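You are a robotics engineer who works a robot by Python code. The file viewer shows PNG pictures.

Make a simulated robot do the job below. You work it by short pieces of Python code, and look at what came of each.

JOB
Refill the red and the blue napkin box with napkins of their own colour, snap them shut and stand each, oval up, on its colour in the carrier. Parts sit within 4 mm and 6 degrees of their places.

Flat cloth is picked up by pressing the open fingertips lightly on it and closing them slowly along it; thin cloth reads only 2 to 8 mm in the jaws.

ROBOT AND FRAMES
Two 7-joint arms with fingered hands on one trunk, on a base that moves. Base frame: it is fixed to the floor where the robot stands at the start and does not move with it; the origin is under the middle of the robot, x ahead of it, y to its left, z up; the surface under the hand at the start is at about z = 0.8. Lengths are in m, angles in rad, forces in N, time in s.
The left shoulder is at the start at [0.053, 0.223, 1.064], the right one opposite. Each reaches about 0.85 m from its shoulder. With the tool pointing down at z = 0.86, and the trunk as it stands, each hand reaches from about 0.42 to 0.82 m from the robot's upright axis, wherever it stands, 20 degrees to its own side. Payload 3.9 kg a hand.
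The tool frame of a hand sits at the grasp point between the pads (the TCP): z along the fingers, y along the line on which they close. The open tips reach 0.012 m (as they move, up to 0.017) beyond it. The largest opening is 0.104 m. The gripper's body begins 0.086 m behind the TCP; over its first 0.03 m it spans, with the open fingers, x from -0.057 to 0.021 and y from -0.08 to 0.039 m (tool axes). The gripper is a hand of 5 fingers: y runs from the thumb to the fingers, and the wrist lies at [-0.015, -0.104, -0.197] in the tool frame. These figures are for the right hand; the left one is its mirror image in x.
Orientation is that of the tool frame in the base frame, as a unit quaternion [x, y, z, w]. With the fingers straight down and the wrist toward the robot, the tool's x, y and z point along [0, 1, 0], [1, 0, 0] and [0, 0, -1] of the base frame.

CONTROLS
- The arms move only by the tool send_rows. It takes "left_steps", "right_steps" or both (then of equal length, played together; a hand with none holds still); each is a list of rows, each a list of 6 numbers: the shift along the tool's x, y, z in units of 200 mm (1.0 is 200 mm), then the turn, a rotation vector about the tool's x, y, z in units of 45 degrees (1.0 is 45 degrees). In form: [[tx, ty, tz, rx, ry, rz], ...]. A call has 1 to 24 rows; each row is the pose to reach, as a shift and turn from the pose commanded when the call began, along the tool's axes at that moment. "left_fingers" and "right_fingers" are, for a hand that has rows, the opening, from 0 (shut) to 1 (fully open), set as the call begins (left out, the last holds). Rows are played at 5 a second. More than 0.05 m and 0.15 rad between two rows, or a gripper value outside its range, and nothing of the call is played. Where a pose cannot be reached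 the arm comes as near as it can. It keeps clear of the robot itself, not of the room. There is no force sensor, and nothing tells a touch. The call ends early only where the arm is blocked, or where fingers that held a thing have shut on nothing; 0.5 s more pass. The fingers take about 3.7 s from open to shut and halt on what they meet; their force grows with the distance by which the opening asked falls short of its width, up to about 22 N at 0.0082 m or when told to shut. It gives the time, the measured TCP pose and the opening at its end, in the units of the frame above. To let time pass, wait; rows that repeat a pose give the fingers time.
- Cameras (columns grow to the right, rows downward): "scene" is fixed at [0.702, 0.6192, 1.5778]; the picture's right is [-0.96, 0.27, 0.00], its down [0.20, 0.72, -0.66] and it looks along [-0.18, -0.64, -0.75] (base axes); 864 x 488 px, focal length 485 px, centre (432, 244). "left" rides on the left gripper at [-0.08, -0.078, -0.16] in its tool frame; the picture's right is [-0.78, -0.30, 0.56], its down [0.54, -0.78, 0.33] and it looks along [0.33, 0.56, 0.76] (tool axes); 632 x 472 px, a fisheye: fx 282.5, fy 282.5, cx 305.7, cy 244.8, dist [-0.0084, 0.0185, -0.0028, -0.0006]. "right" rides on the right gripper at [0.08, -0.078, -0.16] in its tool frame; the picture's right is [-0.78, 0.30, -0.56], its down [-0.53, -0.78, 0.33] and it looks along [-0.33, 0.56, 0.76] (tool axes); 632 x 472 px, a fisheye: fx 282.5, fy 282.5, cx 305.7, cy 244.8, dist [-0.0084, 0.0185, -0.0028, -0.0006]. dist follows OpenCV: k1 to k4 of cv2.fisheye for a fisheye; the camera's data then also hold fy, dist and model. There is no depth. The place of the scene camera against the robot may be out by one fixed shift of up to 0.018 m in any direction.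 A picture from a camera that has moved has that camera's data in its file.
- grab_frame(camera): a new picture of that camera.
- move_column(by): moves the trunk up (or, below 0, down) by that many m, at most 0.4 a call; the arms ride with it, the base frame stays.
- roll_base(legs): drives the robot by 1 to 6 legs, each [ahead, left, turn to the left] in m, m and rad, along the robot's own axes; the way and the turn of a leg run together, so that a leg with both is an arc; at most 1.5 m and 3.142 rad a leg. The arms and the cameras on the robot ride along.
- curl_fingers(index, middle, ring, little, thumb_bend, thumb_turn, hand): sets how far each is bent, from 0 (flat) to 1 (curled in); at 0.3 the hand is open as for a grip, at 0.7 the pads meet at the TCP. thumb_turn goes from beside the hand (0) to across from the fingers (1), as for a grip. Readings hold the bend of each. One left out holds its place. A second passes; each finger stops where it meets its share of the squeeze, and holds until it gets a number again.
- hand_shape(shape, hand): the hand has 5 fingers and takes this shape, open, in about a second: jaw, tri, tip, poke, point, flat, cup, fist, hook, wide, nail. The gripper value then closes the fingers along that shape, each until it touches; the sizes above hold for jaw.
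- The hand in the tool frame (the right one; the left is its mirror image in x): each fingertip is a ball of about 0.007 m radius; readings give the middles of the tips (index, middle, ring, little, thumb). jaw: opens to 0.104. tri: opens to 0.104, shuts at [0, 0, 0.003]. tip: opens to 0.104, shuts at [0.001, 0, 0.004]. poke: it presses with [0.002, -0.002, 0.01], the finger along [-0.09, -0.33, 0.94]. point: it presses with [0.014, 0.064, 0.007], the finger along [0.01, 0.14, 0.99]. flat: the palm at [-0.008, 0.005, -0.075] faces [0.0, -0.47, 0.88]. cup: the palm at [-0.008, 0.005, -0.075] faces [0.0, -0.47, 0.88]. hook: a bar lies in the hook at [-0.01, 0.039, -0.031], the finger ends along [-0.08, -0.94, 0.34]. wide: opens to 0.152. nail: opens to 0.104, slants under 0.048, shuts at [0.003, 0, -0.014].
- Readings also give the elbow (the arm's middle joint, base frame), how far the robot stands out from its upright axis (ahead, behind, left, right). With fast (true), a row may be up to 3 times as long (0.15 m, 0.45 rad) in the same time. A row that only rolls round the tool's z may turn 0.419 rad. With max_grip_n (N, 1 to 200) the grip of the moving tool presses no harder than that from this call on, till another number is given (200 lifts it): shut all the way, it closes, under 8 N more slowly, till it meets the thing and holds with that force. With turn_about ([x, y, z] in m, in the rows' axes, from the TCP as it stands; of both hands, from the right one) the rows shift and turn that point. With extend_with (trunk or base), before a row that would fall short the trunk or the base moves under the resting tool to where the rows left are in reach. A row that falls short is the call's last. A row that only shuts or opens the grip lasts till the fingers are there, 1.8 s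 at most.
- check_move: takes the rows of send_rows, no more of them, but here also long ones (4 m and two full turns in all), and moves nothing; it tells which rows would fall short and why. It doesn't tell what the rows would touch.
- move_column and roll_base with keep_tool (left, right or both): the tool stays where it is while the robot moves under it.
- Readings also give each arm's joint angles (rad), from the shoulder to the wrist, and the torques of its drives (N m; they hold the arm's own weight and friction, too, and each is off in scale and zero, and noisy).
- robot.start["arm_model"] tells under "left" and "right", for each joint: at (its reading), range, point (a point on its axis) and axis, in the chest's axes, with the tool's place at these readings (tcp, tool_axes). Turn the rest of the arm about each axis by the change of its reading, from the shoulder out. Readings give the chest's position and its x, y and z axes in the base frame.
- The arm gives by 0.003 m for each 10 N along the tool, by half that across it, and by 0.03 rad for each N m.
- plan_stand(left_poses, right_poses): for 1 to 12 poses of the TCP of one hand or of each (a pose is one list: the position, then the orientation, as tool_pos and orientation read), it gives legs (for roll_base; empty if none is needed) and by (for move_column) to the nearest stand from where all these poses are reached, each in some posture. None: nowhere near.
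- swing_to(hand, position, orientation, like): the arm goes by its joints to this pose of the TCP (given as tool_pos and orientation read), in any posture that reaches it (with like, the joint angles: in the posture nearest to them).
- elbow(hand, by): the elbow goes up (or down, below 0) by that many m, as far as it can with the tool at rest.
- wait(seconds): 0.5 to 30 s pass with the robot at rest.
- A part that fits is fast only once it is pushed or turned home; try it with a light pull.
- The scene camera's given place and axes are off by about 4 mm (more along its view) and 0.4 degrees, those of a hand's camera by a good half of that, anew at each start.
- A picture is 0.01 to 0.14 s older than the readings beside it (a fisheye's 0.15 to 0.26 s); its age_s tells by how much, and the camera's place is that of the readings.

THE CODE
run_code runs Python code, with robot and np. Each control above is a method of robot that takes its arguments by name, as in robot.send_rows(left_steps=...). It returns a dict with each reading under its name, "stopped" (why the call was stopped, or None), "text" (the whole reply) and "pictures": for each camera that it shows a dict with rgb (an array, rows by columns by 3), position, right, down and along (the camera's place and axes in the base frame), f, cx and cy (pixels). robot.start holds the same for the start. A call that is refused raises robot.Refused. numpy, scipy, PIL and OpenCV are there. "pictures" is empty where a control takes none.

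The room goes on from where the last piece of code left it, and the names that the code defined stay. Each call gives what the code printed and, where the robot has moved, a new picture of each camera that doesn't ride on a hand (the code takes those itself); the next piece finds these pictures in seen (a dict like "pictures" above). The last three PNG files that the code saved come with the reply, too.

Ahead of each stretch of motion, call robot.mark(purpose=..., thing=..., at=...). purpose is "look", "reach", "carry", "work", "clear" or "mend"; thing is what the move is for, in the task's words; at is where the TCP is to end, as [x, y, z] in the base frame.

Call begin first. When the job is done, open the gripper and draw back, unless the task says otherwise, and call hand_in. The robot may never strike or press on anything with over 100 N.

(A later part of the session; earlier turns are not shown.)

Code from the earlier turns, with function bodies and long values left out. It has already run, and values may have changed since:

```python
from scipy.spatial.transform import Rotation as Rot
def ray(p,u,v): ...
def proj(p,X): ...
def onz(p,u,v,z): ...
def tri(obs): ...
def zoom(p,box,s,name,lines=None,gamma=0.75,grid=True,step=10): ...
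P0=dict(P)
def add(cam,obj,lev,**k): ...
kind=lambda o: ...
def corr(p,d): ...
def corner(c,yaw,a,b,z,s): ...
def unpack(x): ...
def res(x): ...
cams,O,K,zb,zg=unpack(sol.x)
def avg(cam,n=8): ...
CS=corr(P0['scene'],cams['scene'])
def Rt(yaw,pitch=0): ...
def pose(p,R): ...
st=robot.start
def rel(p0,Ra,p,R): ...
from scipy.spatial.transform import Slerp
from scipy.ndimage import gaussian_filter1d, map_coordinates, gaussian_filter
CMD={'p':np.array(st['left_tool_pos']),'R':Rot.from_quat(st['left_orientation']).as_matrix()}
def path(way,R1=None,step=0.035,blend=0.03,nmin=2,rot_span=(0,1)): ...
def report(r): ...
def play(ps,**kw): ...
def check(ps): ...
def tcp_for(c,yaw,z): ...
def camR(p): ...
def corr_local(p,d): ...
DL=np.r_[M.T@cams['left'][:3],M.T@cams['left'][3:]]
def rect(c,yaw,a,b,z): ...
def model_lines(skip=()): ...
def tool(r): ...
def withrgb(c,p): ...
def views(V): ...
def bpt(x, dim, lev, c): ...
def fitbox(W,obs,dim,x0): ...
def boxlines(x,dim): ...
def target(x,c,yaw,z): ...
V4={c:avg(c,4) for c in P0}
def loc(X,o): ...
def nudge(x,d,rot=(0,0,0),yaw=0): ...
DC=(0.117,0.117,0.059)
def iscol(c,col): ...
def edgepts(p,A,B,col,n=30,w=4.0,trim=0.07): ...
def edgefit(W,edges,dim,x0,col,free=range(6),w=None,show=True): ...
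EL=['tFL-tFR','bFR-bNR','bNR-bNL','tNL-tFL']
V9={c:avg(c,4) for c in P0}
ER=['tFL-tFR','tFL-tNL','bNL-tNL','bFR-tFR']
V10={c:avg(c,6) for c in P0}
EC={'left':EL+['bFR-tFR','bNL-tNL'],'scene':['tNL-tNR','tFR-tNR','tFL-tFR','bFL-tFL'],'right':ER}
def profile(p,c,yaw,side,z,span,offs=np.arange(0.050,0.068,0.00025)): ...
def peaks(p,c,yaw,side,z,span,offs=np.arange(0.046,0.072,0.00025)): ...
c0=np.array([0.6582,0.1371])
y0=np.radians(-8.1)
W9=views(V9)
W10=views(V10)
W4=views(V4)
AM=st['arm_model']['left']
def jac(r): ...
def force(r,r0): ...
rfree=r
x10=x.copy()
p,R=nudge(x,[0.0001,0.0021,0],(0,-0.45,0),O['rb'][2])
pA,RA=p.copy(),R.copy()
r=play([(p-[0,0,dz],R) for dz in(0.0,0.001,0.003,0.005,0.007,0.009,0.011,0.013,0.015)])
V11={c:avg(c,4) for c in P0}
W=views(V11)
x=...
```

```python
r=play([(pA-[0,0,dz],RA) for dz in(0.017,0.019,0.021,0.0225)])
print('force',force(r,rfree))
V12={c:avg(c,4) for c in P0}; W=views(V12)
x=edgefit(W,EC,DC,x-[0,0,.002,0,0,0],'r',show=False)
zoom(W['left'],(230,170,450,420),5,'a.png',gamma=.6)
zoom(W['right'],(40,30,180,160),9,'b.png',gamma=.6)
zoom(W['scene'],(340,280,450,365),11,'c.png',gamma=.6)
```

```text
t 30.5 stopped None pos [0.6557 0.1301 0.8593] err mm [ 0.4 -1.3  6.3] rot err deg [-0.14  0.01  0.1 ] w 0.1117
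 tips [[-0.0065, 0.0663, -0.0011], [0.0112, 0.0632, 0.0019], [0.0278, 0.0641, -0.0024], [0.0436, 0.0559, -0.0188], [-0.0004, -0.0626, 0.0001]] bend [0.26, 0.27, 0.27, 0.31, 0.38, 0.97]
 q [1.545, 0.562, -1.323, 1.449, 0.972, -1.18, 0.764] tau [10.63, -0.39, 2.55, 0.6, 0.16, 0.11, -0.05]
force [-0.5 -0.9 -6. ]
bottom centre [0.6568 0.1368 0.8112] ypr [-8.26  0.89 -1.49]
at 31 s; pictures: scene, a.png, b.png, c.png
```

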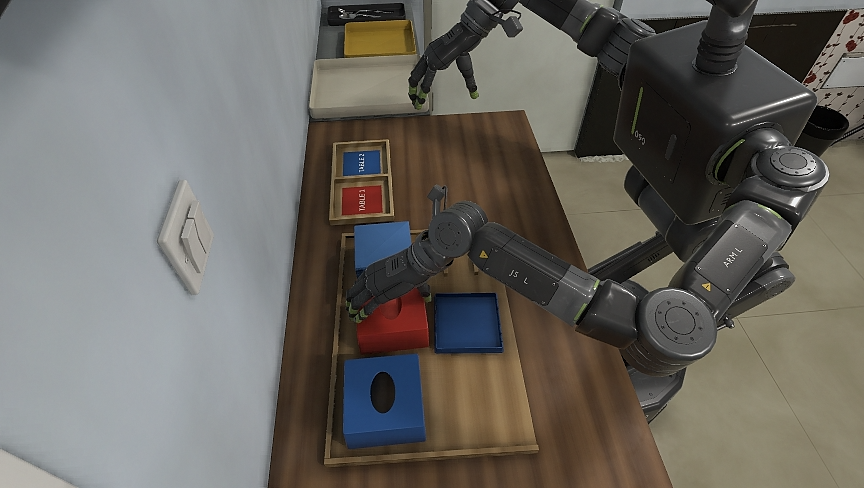

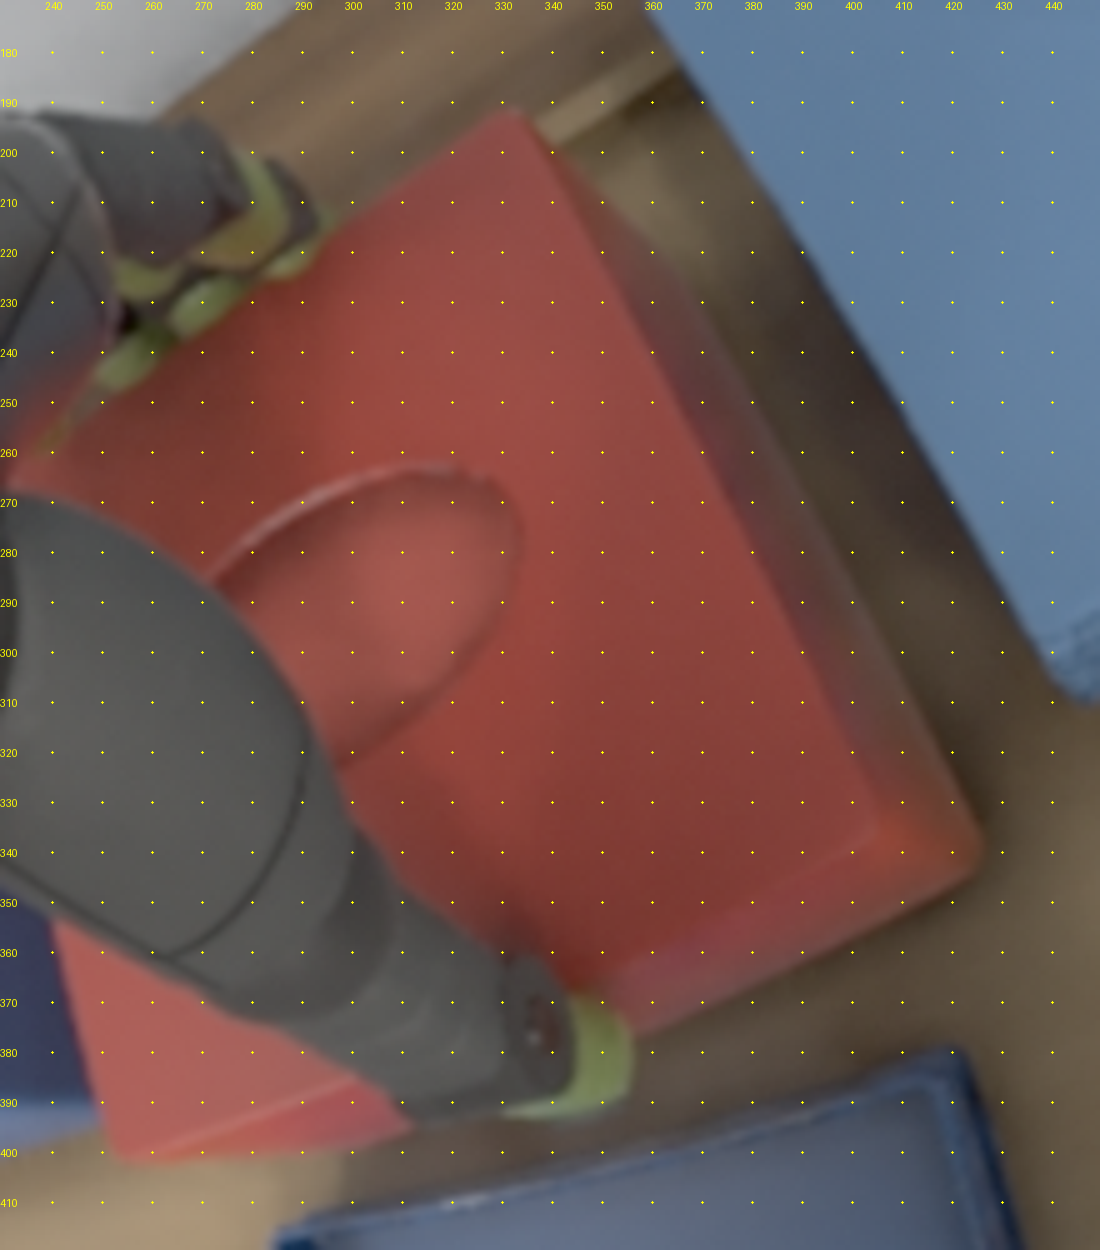

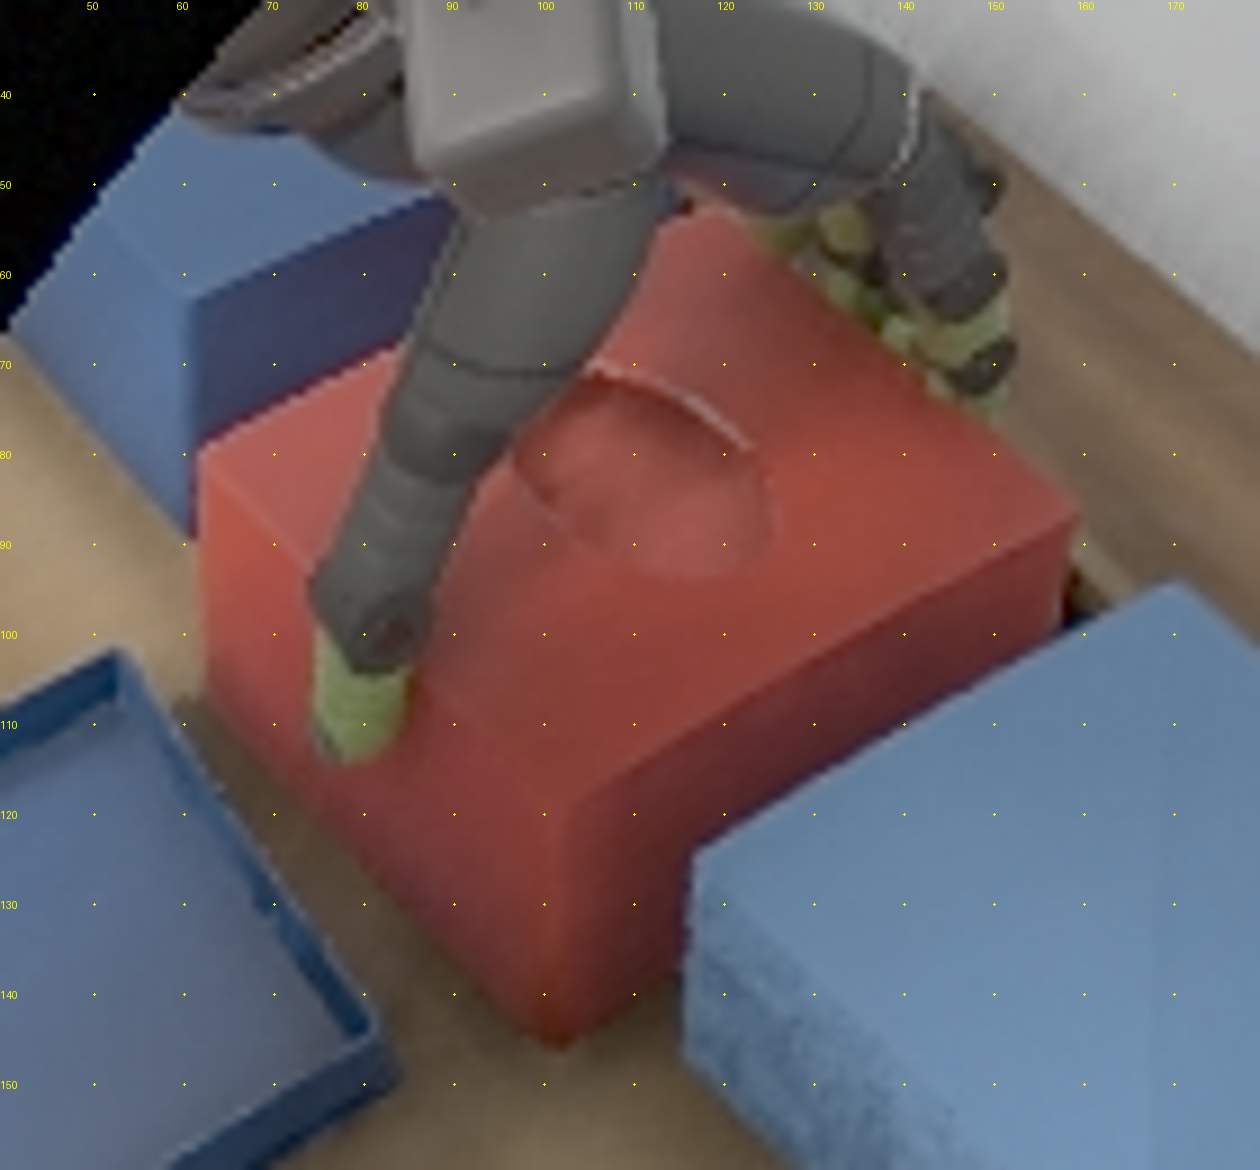

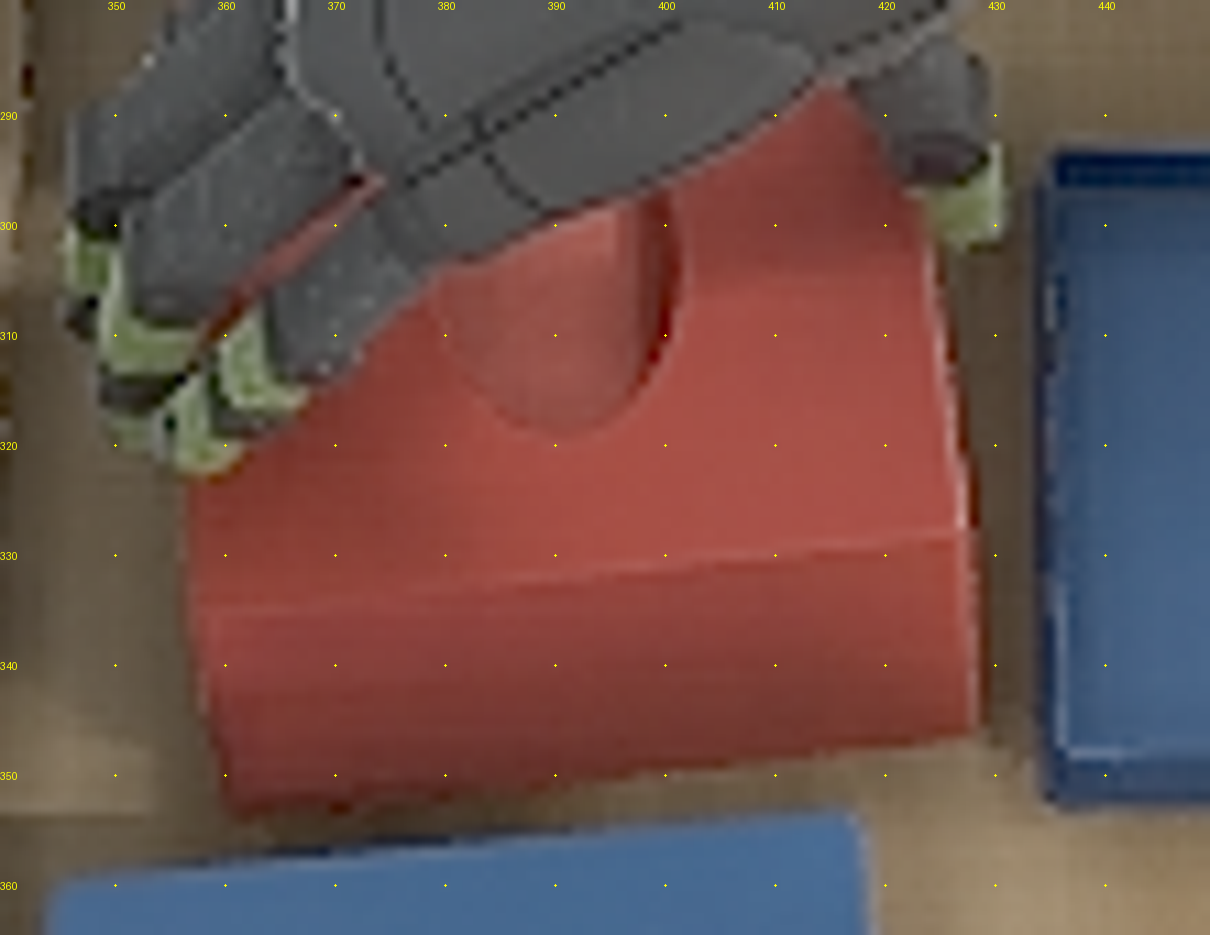

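```python
r=play([(pA-[0,0,dz],RA) for dz in(0.025,0.0275)])
print('force',force(r,rfree))
V13={c:avg(c,4) for c in P0}; W=views(V13)
for nm,V in(('V11',V11),('V12',V12),('V13',V13)):
    Wk=views(V); print(nm,[peaks(Wk['scene'],c0,y0,'L',.871,s) for s in[(-.05,-.01),(.01,.05)]],[peaks(Wk['right'],c0,y0,'R',.871,s) for s in[(-.05,-.01),(.01,.05)]])
zoom(W['left'],(230,170,450,420),5,'a.png',gamma=.6)
zoom(W['right'],(40,30,180,160),9,'b.png',gamma=.6)
zoom(W['scene'],(340,280,450,365),11,'c.png',gamma=.6)
```

```text
t 31.2 stopped None pos [0.6546 0.1306 0.8582] err mm [-0.7 -0.8 10.2] rot err deg [-0.15 -0.16  0.01] w 0.1115
 tips [[-0.0065, 0.0663, -0.0011], [0.0124, 0.0644, 0.0015], [0.0278, 0.0641, -0.0024], [0.0436, 0.0559, -0.0188], [-0.0004, -0.0626, 0.0001]] bend [0.26, 0.27, 0.27, 0.31, 0.38, 0.97]
 q [1.541, 0.562, -1.321, 1.447, 0.967, -1.175, 0.766] tau [7.08, -0.6, 0.56, 0.46, 0.49, -0.29, -0.01]
force [ -0.7  -1.5 -11.6]
V11 [[(54.8, 0.9), (57.5, 3.4)], [(54.5, 1.0), (57.0, 0.9), (60.8, 0.3), (63.3, 0.3), (65.8, 0.3), (70.8, 0.7)]] [[(55.5, 2.9)], [(55.0, 3.5)]]
V12 [[(56.8, 0.9), (59.3, 3.5)], [(52.3, 0.3), (56.8, 0.6), (59.5, 1.0), (63.0, 0.4), (68.8, 0.4), (71.0, 0.5)]] [[(57.5, 3.1)], [(57.5, 3.5)]]
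V13 [[(56.5, 0.9), (59.0, 3.6)], [(48.5, 0.3), (52.0, 0.3), (53.8, 0.3), (57.3, 0.7), (59.5, 0.9), (63.3, 0.4), (68.3, 0.5), (71.0, 0.5)]] [[(57.8, 3.1)], [(57.8, 3.4)]]
at 31 s; pictures: scene, a.png, b.png, c.png
```

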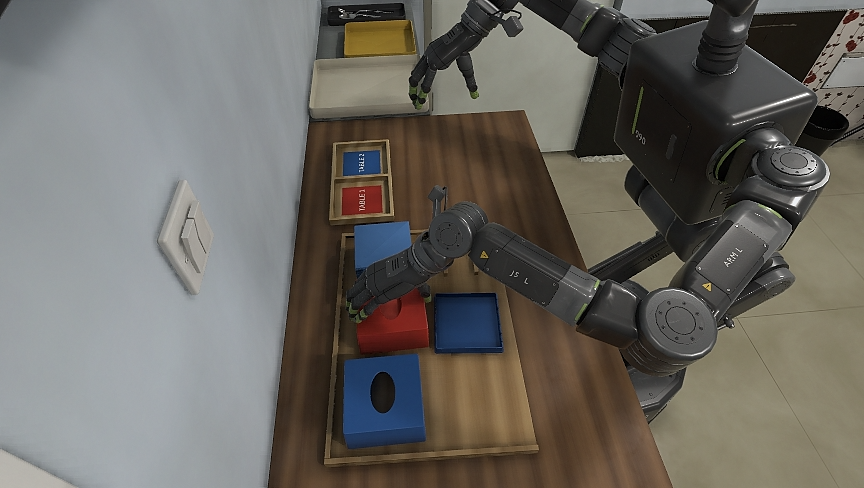

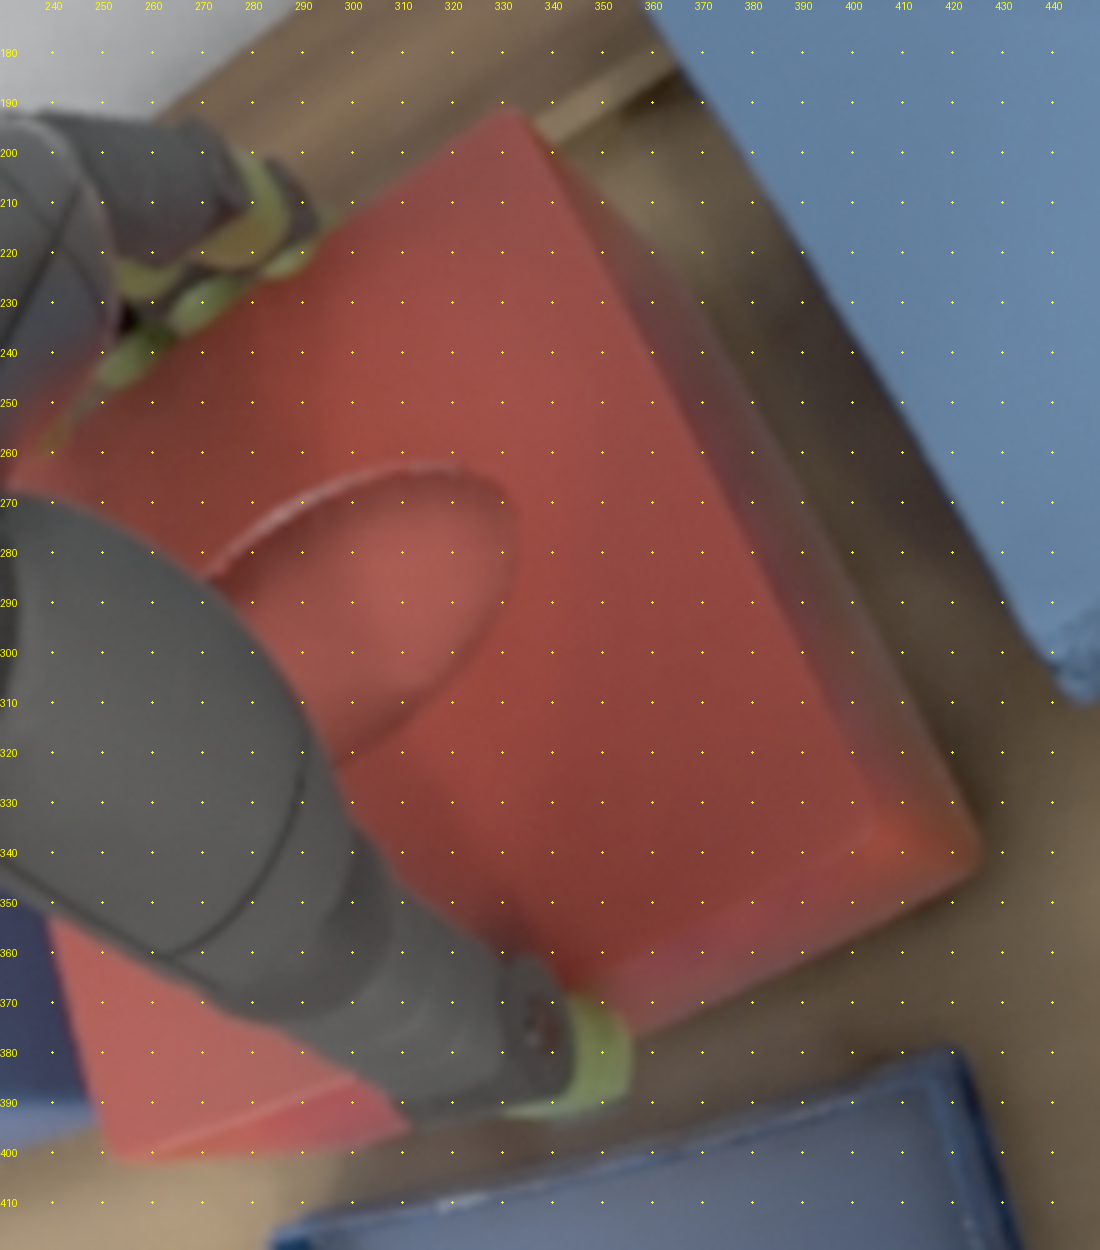

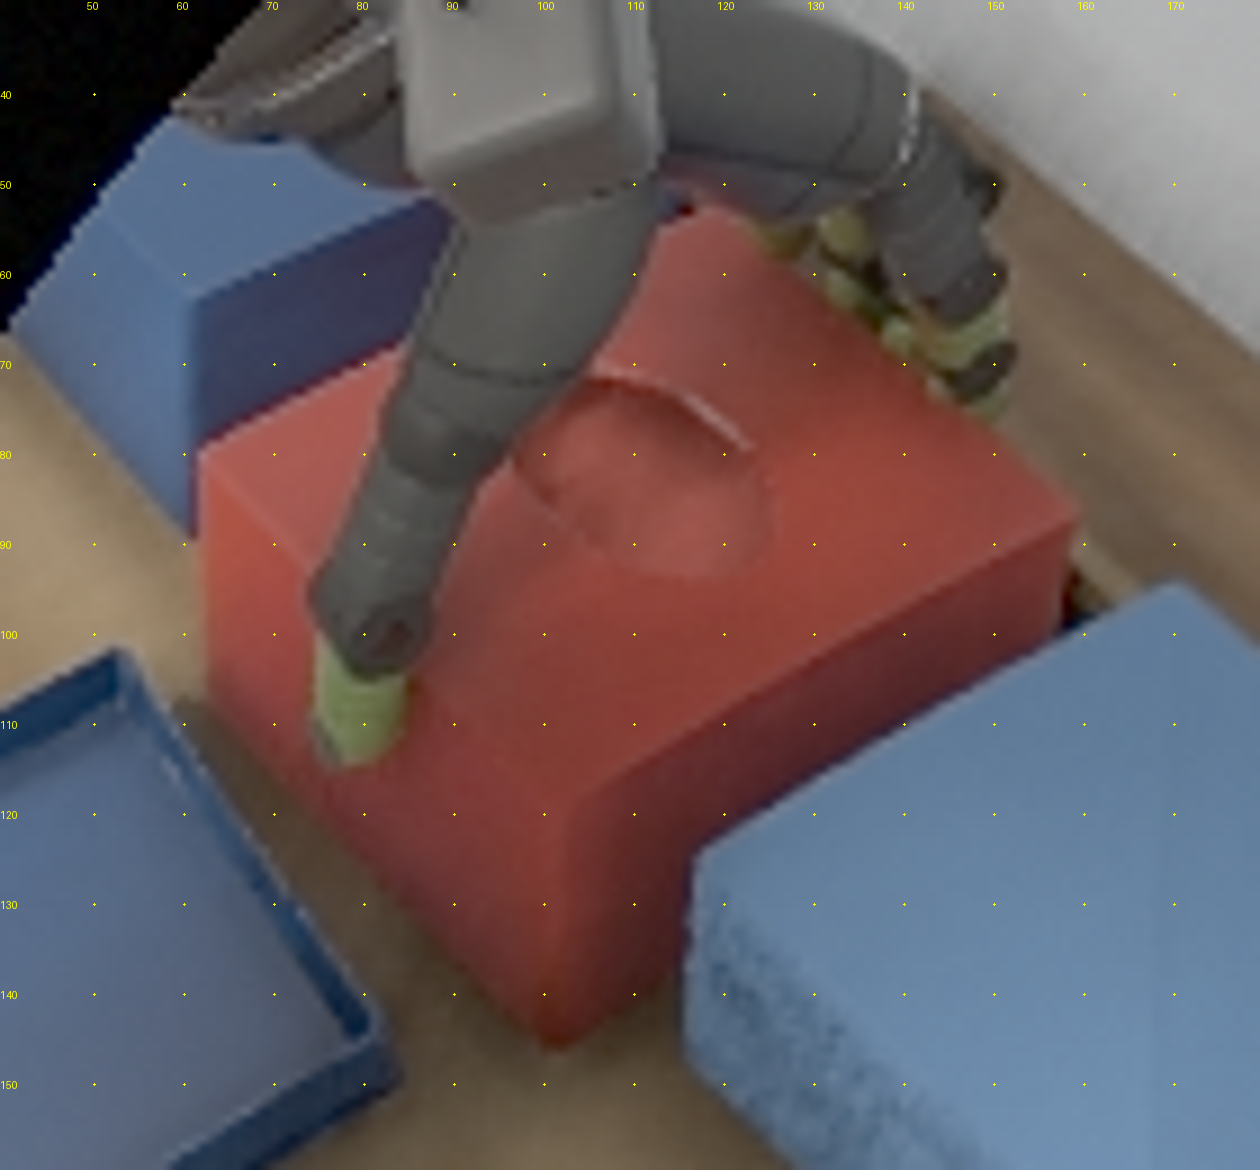

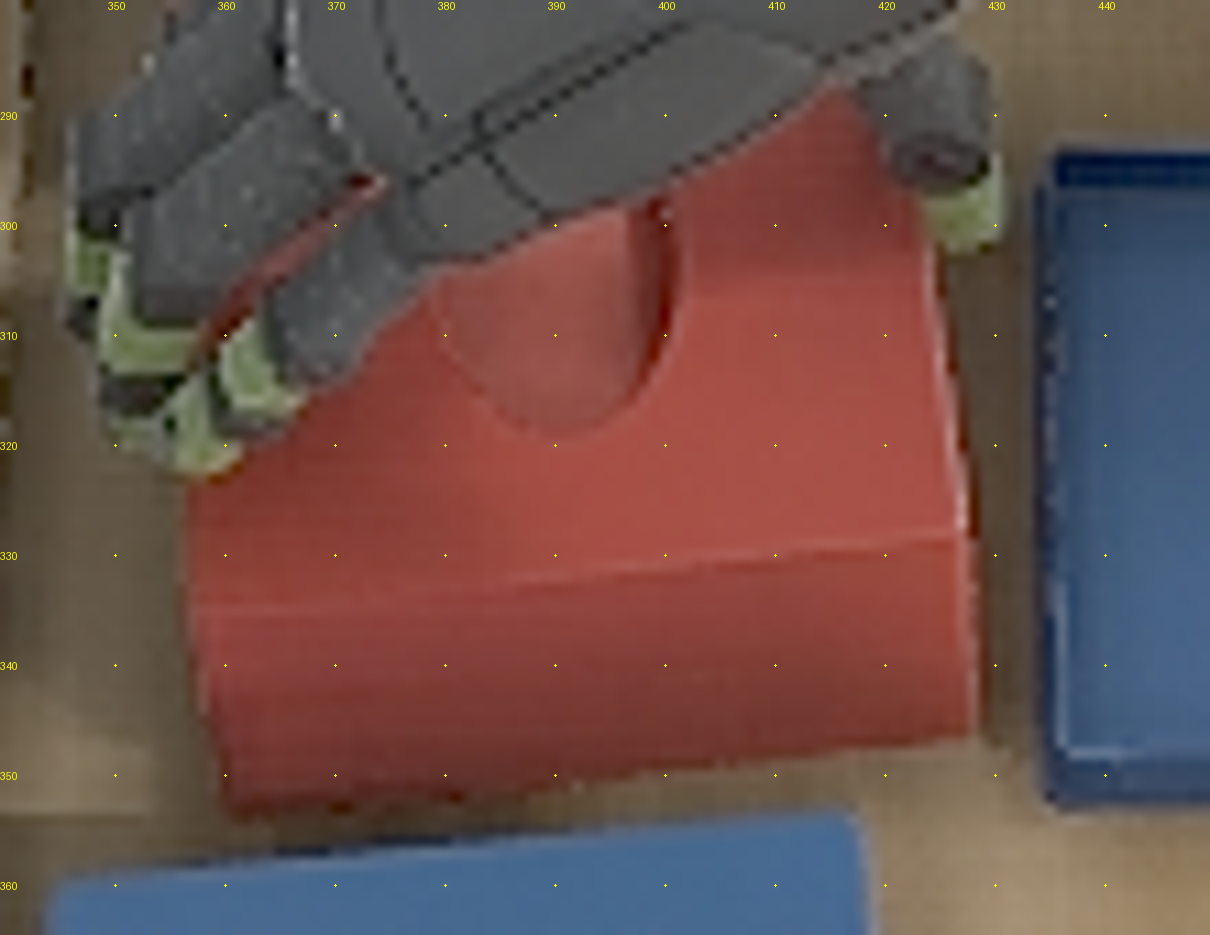

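```python
robot.mark(purpose='work',thing='red napkin box',at=list(map(float,pA-[0,0,0.002])))
r=play([(pA-[0,0,dz],RA) for dz in(0.023,0.018,0.013,0.007,0.002)])
print('force',force(r,rfree))
V14={c:avg(c,4) for c in P0}; W=views(V14)
zoom(W['left'],(230,170,450,420),5,'a.png',gamma=.6)
zoom(W['right'],(40,30,180,160),9,'b.png',gamma=.6)
zoom(W['scene'],(340,280,450,365),11,'c.png',gamma=.6)
```

```text
t 32.5 stopped None pos [0.6542 0.1303 0.8743] err mm [-1.1 -1.1  0.8] rot err deg [-0.23 -0.07 -0.07] w 0.1113
 tips [[-0.0065, 0.0656, -0.001], [0.0116, 0.0639, 0.0031], [0.0264, 0.0641, -0.0026], [0.0436, 0.0559, -0.0188], [0.0001, -0.0642, -0.0016]] bend [0.27, 0.27, 0.27, 0.31, 0.38, 0.97]
 q [1.578, 0.567, -1.326, 1.457, 0.997, -1.199, 0.764] tau [16.38, 0.43, 4.94, 0.8, -0.56, 1.14, 0.04]
force [0.4 0.3 2.3]
at 33 s; pictures: scene, a.png, b.png, c.png
```

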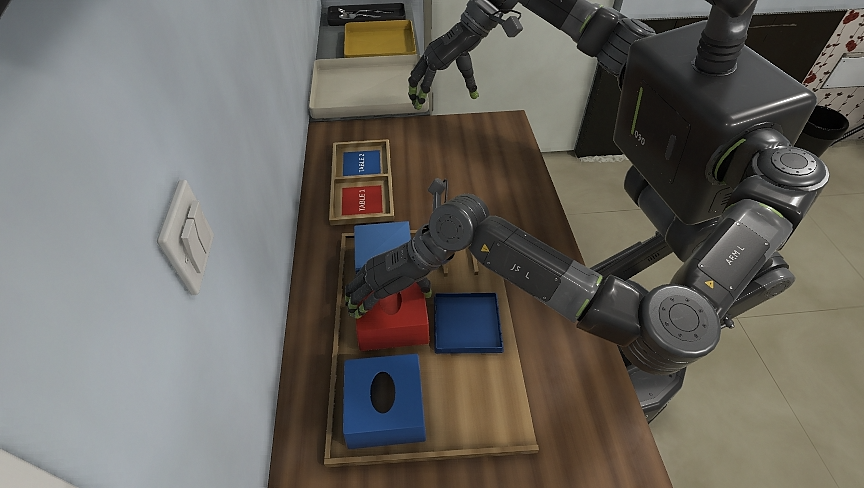

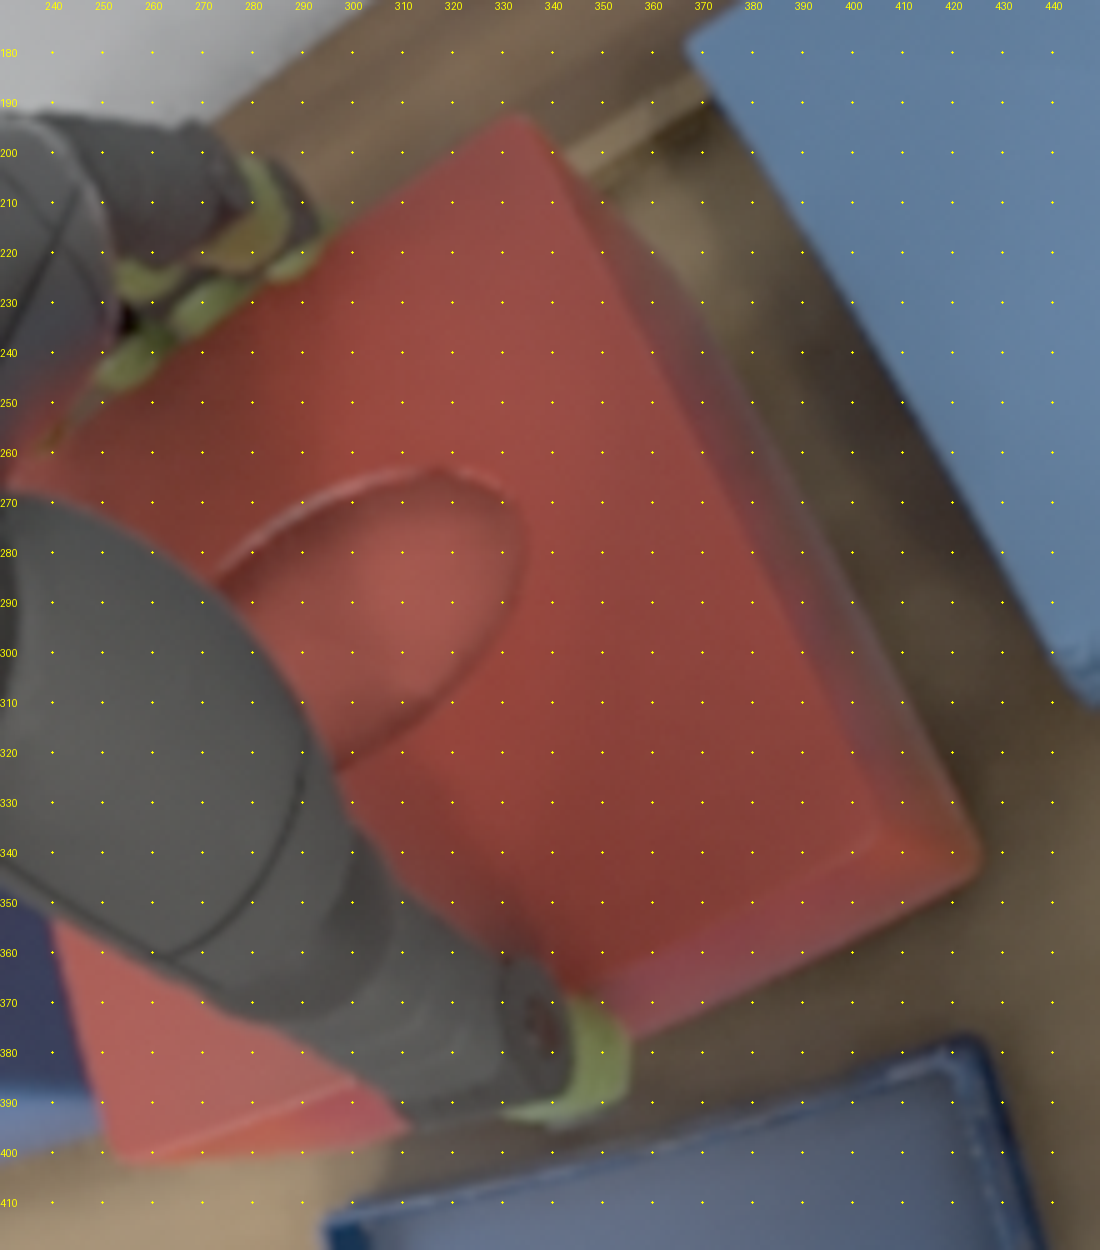

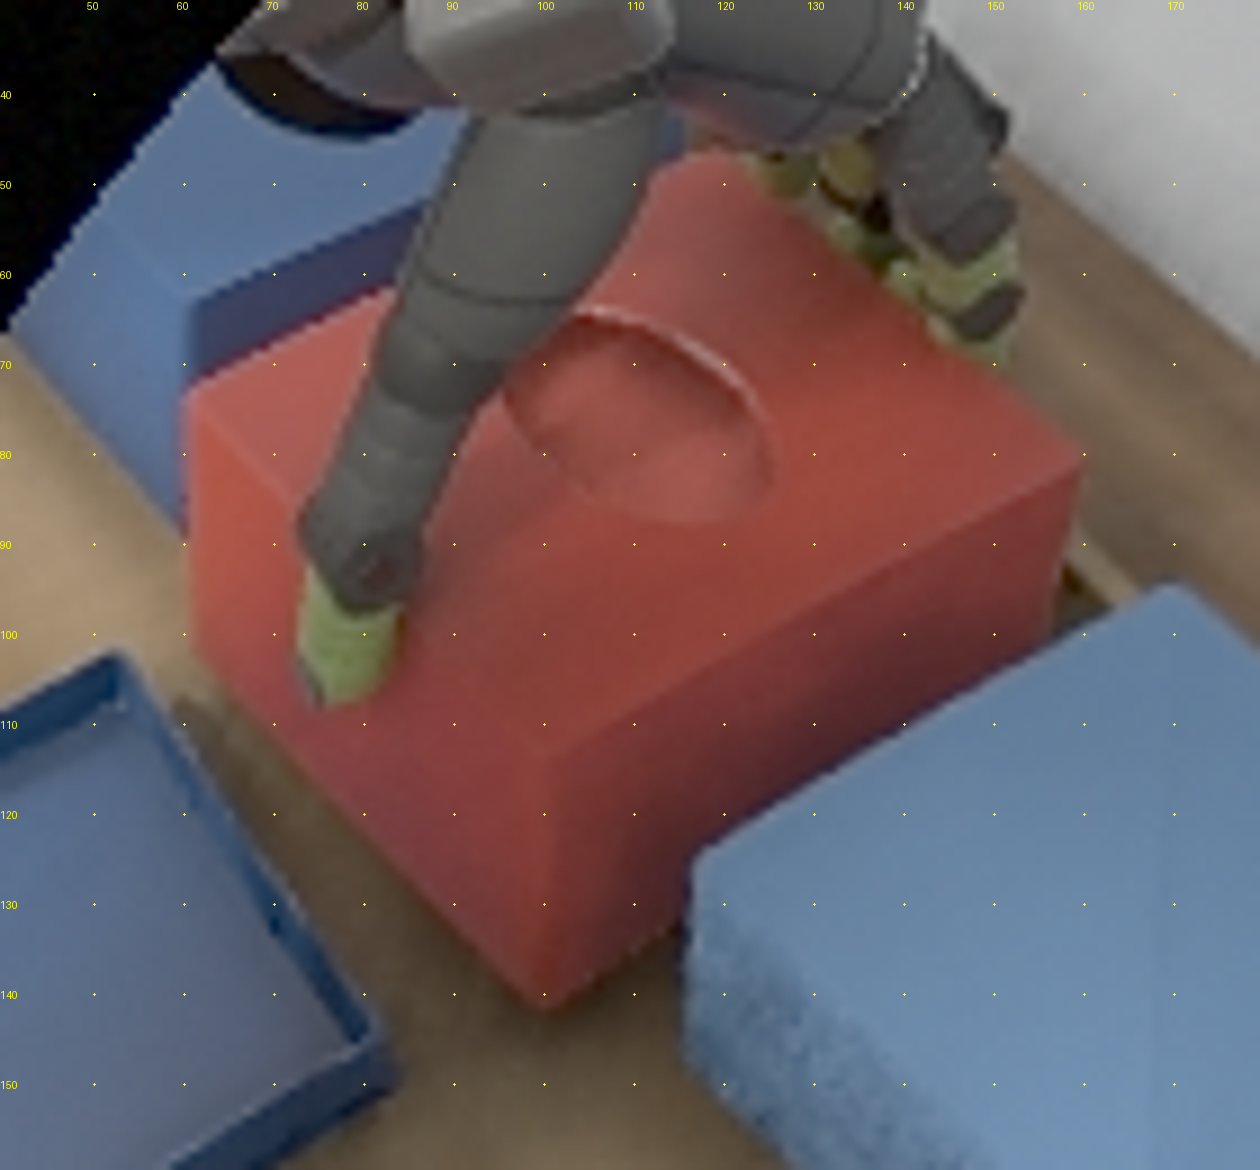

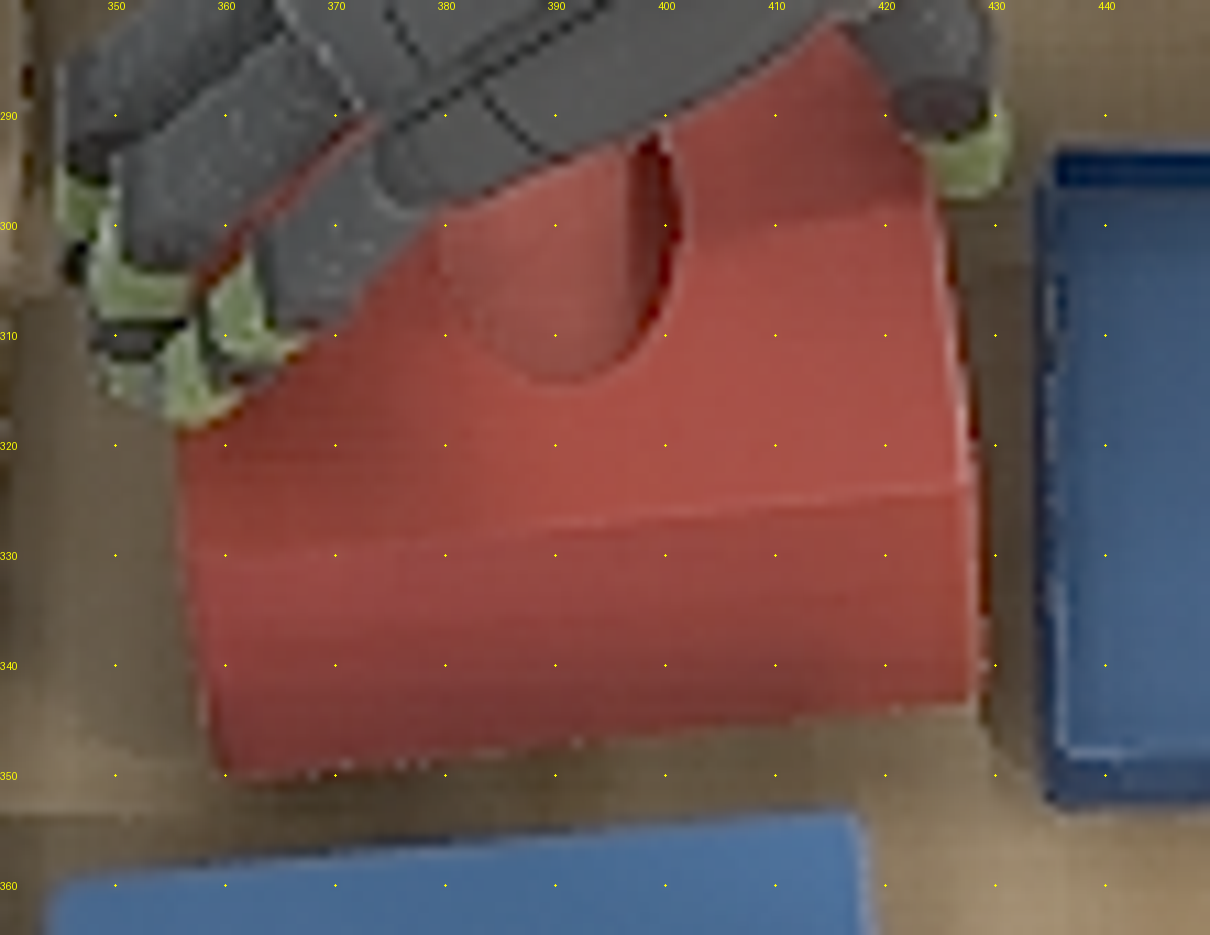

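```python
DB=(0.117,0.117,0.0607)
xh=np.r_[0.6577,0.1395,0.8245,0,0,np.radians(-8.2)]
pslot,Rslot=target(xh,O['rl'],O['rl'][2],0.830); print(pslot)
CMDR={'p':np.array([0.4613,-0.199,1.0273]),'R':Rot.from_quat(st['right_orientation']).as_matrix()}
def rrows(p,R,n,span=1.0):
    sl=Slerp([0,1],Rot.from_matrix([CMDR['R'],R])); t=np.clip(np.arange(1,n+1)/n/span,0,1); u=0.4*t+0.6*(3*t*t-2*t**3)
    return [rel(CMDR['p'],CMDR['R'],CMDR['p']+(np.array(p)-CMDR['p'])*k,sl(k).as_matrix()) for k in u]
pR,RR=np.array([0.41,-0.36,1.06]),Rt(np.radians(20))
for yy in(-0.13,-0.145,-0.16,-0.18):
    ps=path([np.r_[CMD['p'][:2],0.952],[0.648,yy,0.952]],Rslot,step=0.03,blend=0.025)
    print(yy,len(ps),robot.check_move(left_steps=[rel(CMD['p'],CMD['R'],p,R) for p,R in ps],right_steps=rrows(pR,RR,len(ps),0.6))['text'])
for uv,z in[((560,151),0),((430,113),0.78),((430,60),0.78)]: print(onz(CS,*uv,z))
```

```text
[ 0.6522 -0.2009  0.879 ]
-0.13 15 every row is in reach
left fingertips at the last pose, as now bent (base frame): [[0.71, -0.149, 0.956], [0.712, -0.131, 0.952], [0.715, -0.115, 0.956], [0.71, -0.098, 0.973], [0.584, -0.119, 0.952]]
right fingertips at the last pose, as now bent (base frame): [[0.461, -0.334, 1.058], [0.468, -0.349, 1.057], [0.474, -0.365, 1.061], [0.477, -0.38, 1.08], [0.353, -0.379, 1.059]]
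-0.145 15 every row is in reach
left fingertips at the last pose, as now bent (base frame): [[0.71, -0.164, 0.956], [0.712, -0.146, 0.952], [0.715, -0.13, 0.956], [0.71, -0.113, 0.973], [0.584, -0.134, 0.952]]
right fingertips at the last pose, as now bent (base frame): [[0.461, -0.334, 1.058], [0.468, -0.349, 1.057], [0.474, -0.365, 1.061], [0.477, -0.38, 1.08], [0.353, -0.379, 1.059]]
-0.16 16 every row is in reach
left fingertips at the last pose, as now bent (base frame): [[0.71, -0.179, 0.956], [0.712, -0.161, 0.952], [0.715, -0.145, 0.956], [0.71, -0.128, 0.973], [0.585, -0.149, 0.952]]
right fingertips at the last pose, as now bent (base frame): [[0.461, -0.334, 1.058], [0.468, -0.349, 1.057], [0.474, -0.365, 1.061], [0.477, -0.38, 1.08], [0.353, -0.379, 1.059]]
-0.18 17 every row is in reach
left fingertips at the last pose, as now bent (base frame): [[0.71, -0.199, 0.956], [0.712, -0.181, 0.952], [0.715, -0.165, 0.956], [0.71, -0.148, 0.973], [0.585, -0.169, 0.952]]
right fingertips at the last pose, as now bent (base frame): [[0.461, -0.334, 1.058], [0.468, -0.349, 1.057], [0.474, -0.365, 1.061], [0.477, -0.38, 1.08], [0.353, -0.379, 1.059]]
[-0.4586 -1.1415  0.    ]
[ 0.4052 -0.5208  0.78  ]
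[ 0.3269 -0.806   0.78  ]
at 33 s; pictures: scene
```

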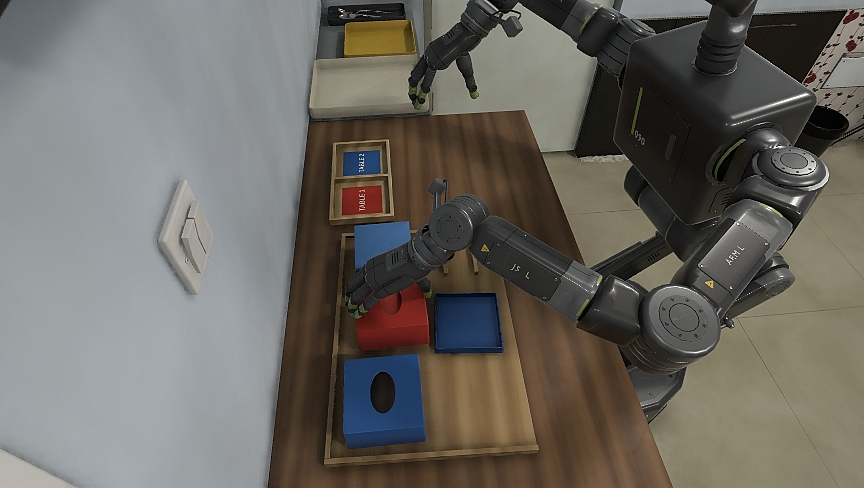

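```python
robot.mark(purpose='carry',thing='red napkin box',at=[float(pslot[0]),float(pslot[1]),0.859])
ps=path([np.r_[CMD['p'][:2],0.955],[0.648,-0.155,0.955]],Rslot,step=0.028,blend=0.025)
r=play(ps,right_steps=rrows(pR,RR,len(ps),0.6)); CMDR={'p':pR.copy(),'R':RR.copy()}
print(r['right_tool_pos'],r['left_elbow'])
if not r['stopped']:
    r=robot.move_column(by=-0.06); print(r['text'])
V15={c:avg(c,4) for c in P0}
def views(V): return {'left':corr_local(V['left'],DL),'right':corr_local(V['right'],DR),'scene':withrgb(CS,V['scene'])}
M=camR(P0['right']); DR=np.r_[M.T@cams['right'][:3],M.T@cams['right'][3:]]
W=views(V15); ML=model_lines(('rs','rb','rc','tr'))
zoom(W['left'],(100,0,632,472),2,'a.png',ML,grid=False)
zoom(W['right'],(0,0,400,350),3,'b.png',ML,grid=False)
```

```text
t 37.1 stopped None pos [ 0.6476 -0.1568  0.9571] err mm [-0.4 -1.8  2.1] rot err deg [-0.03  0.06 -0.05] w 0.1111
 tips [[-0.007, 0.0645, -0.0014], [0.0116, 0.0639, 0.0031], [0.0264, 0.0641, -0.0026], [0.0436, 0.0559, -0.0188], [-0.0011, -0.0635, -0.0008]] bend [0.27, 0.27, 0.27, 0.31, 0.38, 0.97]
 q [1.852, -0.237, -1.464, 0.756, 1.119, -1.243, 0.873] tau [15.56, 1.62, 2.86, -0.03, -0.77, 1.08, 0.12]
[0.4087, -0.3598, 1.0597] [0.3646, 0.1275, 1.1058]
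clock: 38.5
left_tool_pos: [0.6481, -0.155, 0.8989]
left_orientation: [0.769, 0.639, 0.0, 0.018]
left_width: 0.111
left_shape: wide
left_bend: [0.27, 0.27, 0.27, 0.31, 0.38, 0.97]
left_fingertips: [[-0.007, 0.0645, -0.0014], [0.0116, 0.0639, 0.0031], [0.0264, 0.0641, -0.0026], [0.0436, 0.0559, -0.0188], [-0.0011, -0.0635, -0.0008]]
left_joint angles: [1.674, -0.295, -0.871, 0.942, 0.49, -1.555, 0.747]
left_joint torques: [14.99, -1.39, 2.65, 2.53, -0.64, 1.35, 0.01]
left_elbow: [0.3849, 0.1123, 0.9652]
right_tool_pos: [0.4073, -0.3601, 1.0032]
right_orientation: [0.575, 0.818, 0.001, 0.002]
right_width: 0.1037
right_shape: jaw
right_bend: [0.3, 0.3, 0.3, 0.3, 0.3, 0.97]
right_fingertips: [[0.006, 0.0576, 0.0024], [-0.0107, 0.0587, 0.0044], [-0.0286, 0.0596, -0.0003], [-0.0426, 0.0575, -0.0196], [-0.0007, -0.0598, 0.0013]]
right_joint angles: [1.546, 1.435, -0.497, 2.058, 1.735, -1.674, 0.307]
right_joint torques: [4.96, 2.99, 5.13, -2.03, -0.42, 0.87, -0.05]
right_elbow: [0.1348, -0.5449, 0.998]
trunk travel left (down, up): [-0.127, 0.264]
robot x, y, heading: [0.001, 0.0028, -0.001]
stands out: [0.727, 0.438, 0.289, 0.619]
chest position: [0.0431, -0.0016, 1.005]
chest axes: [[0.9694, 0.0007, -0.2455], [0.0, 1.0, 0.0027], [0.2455, -0.0026, 0.9694]]
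at 39 s; pictures: scene, a.png, b.png
```

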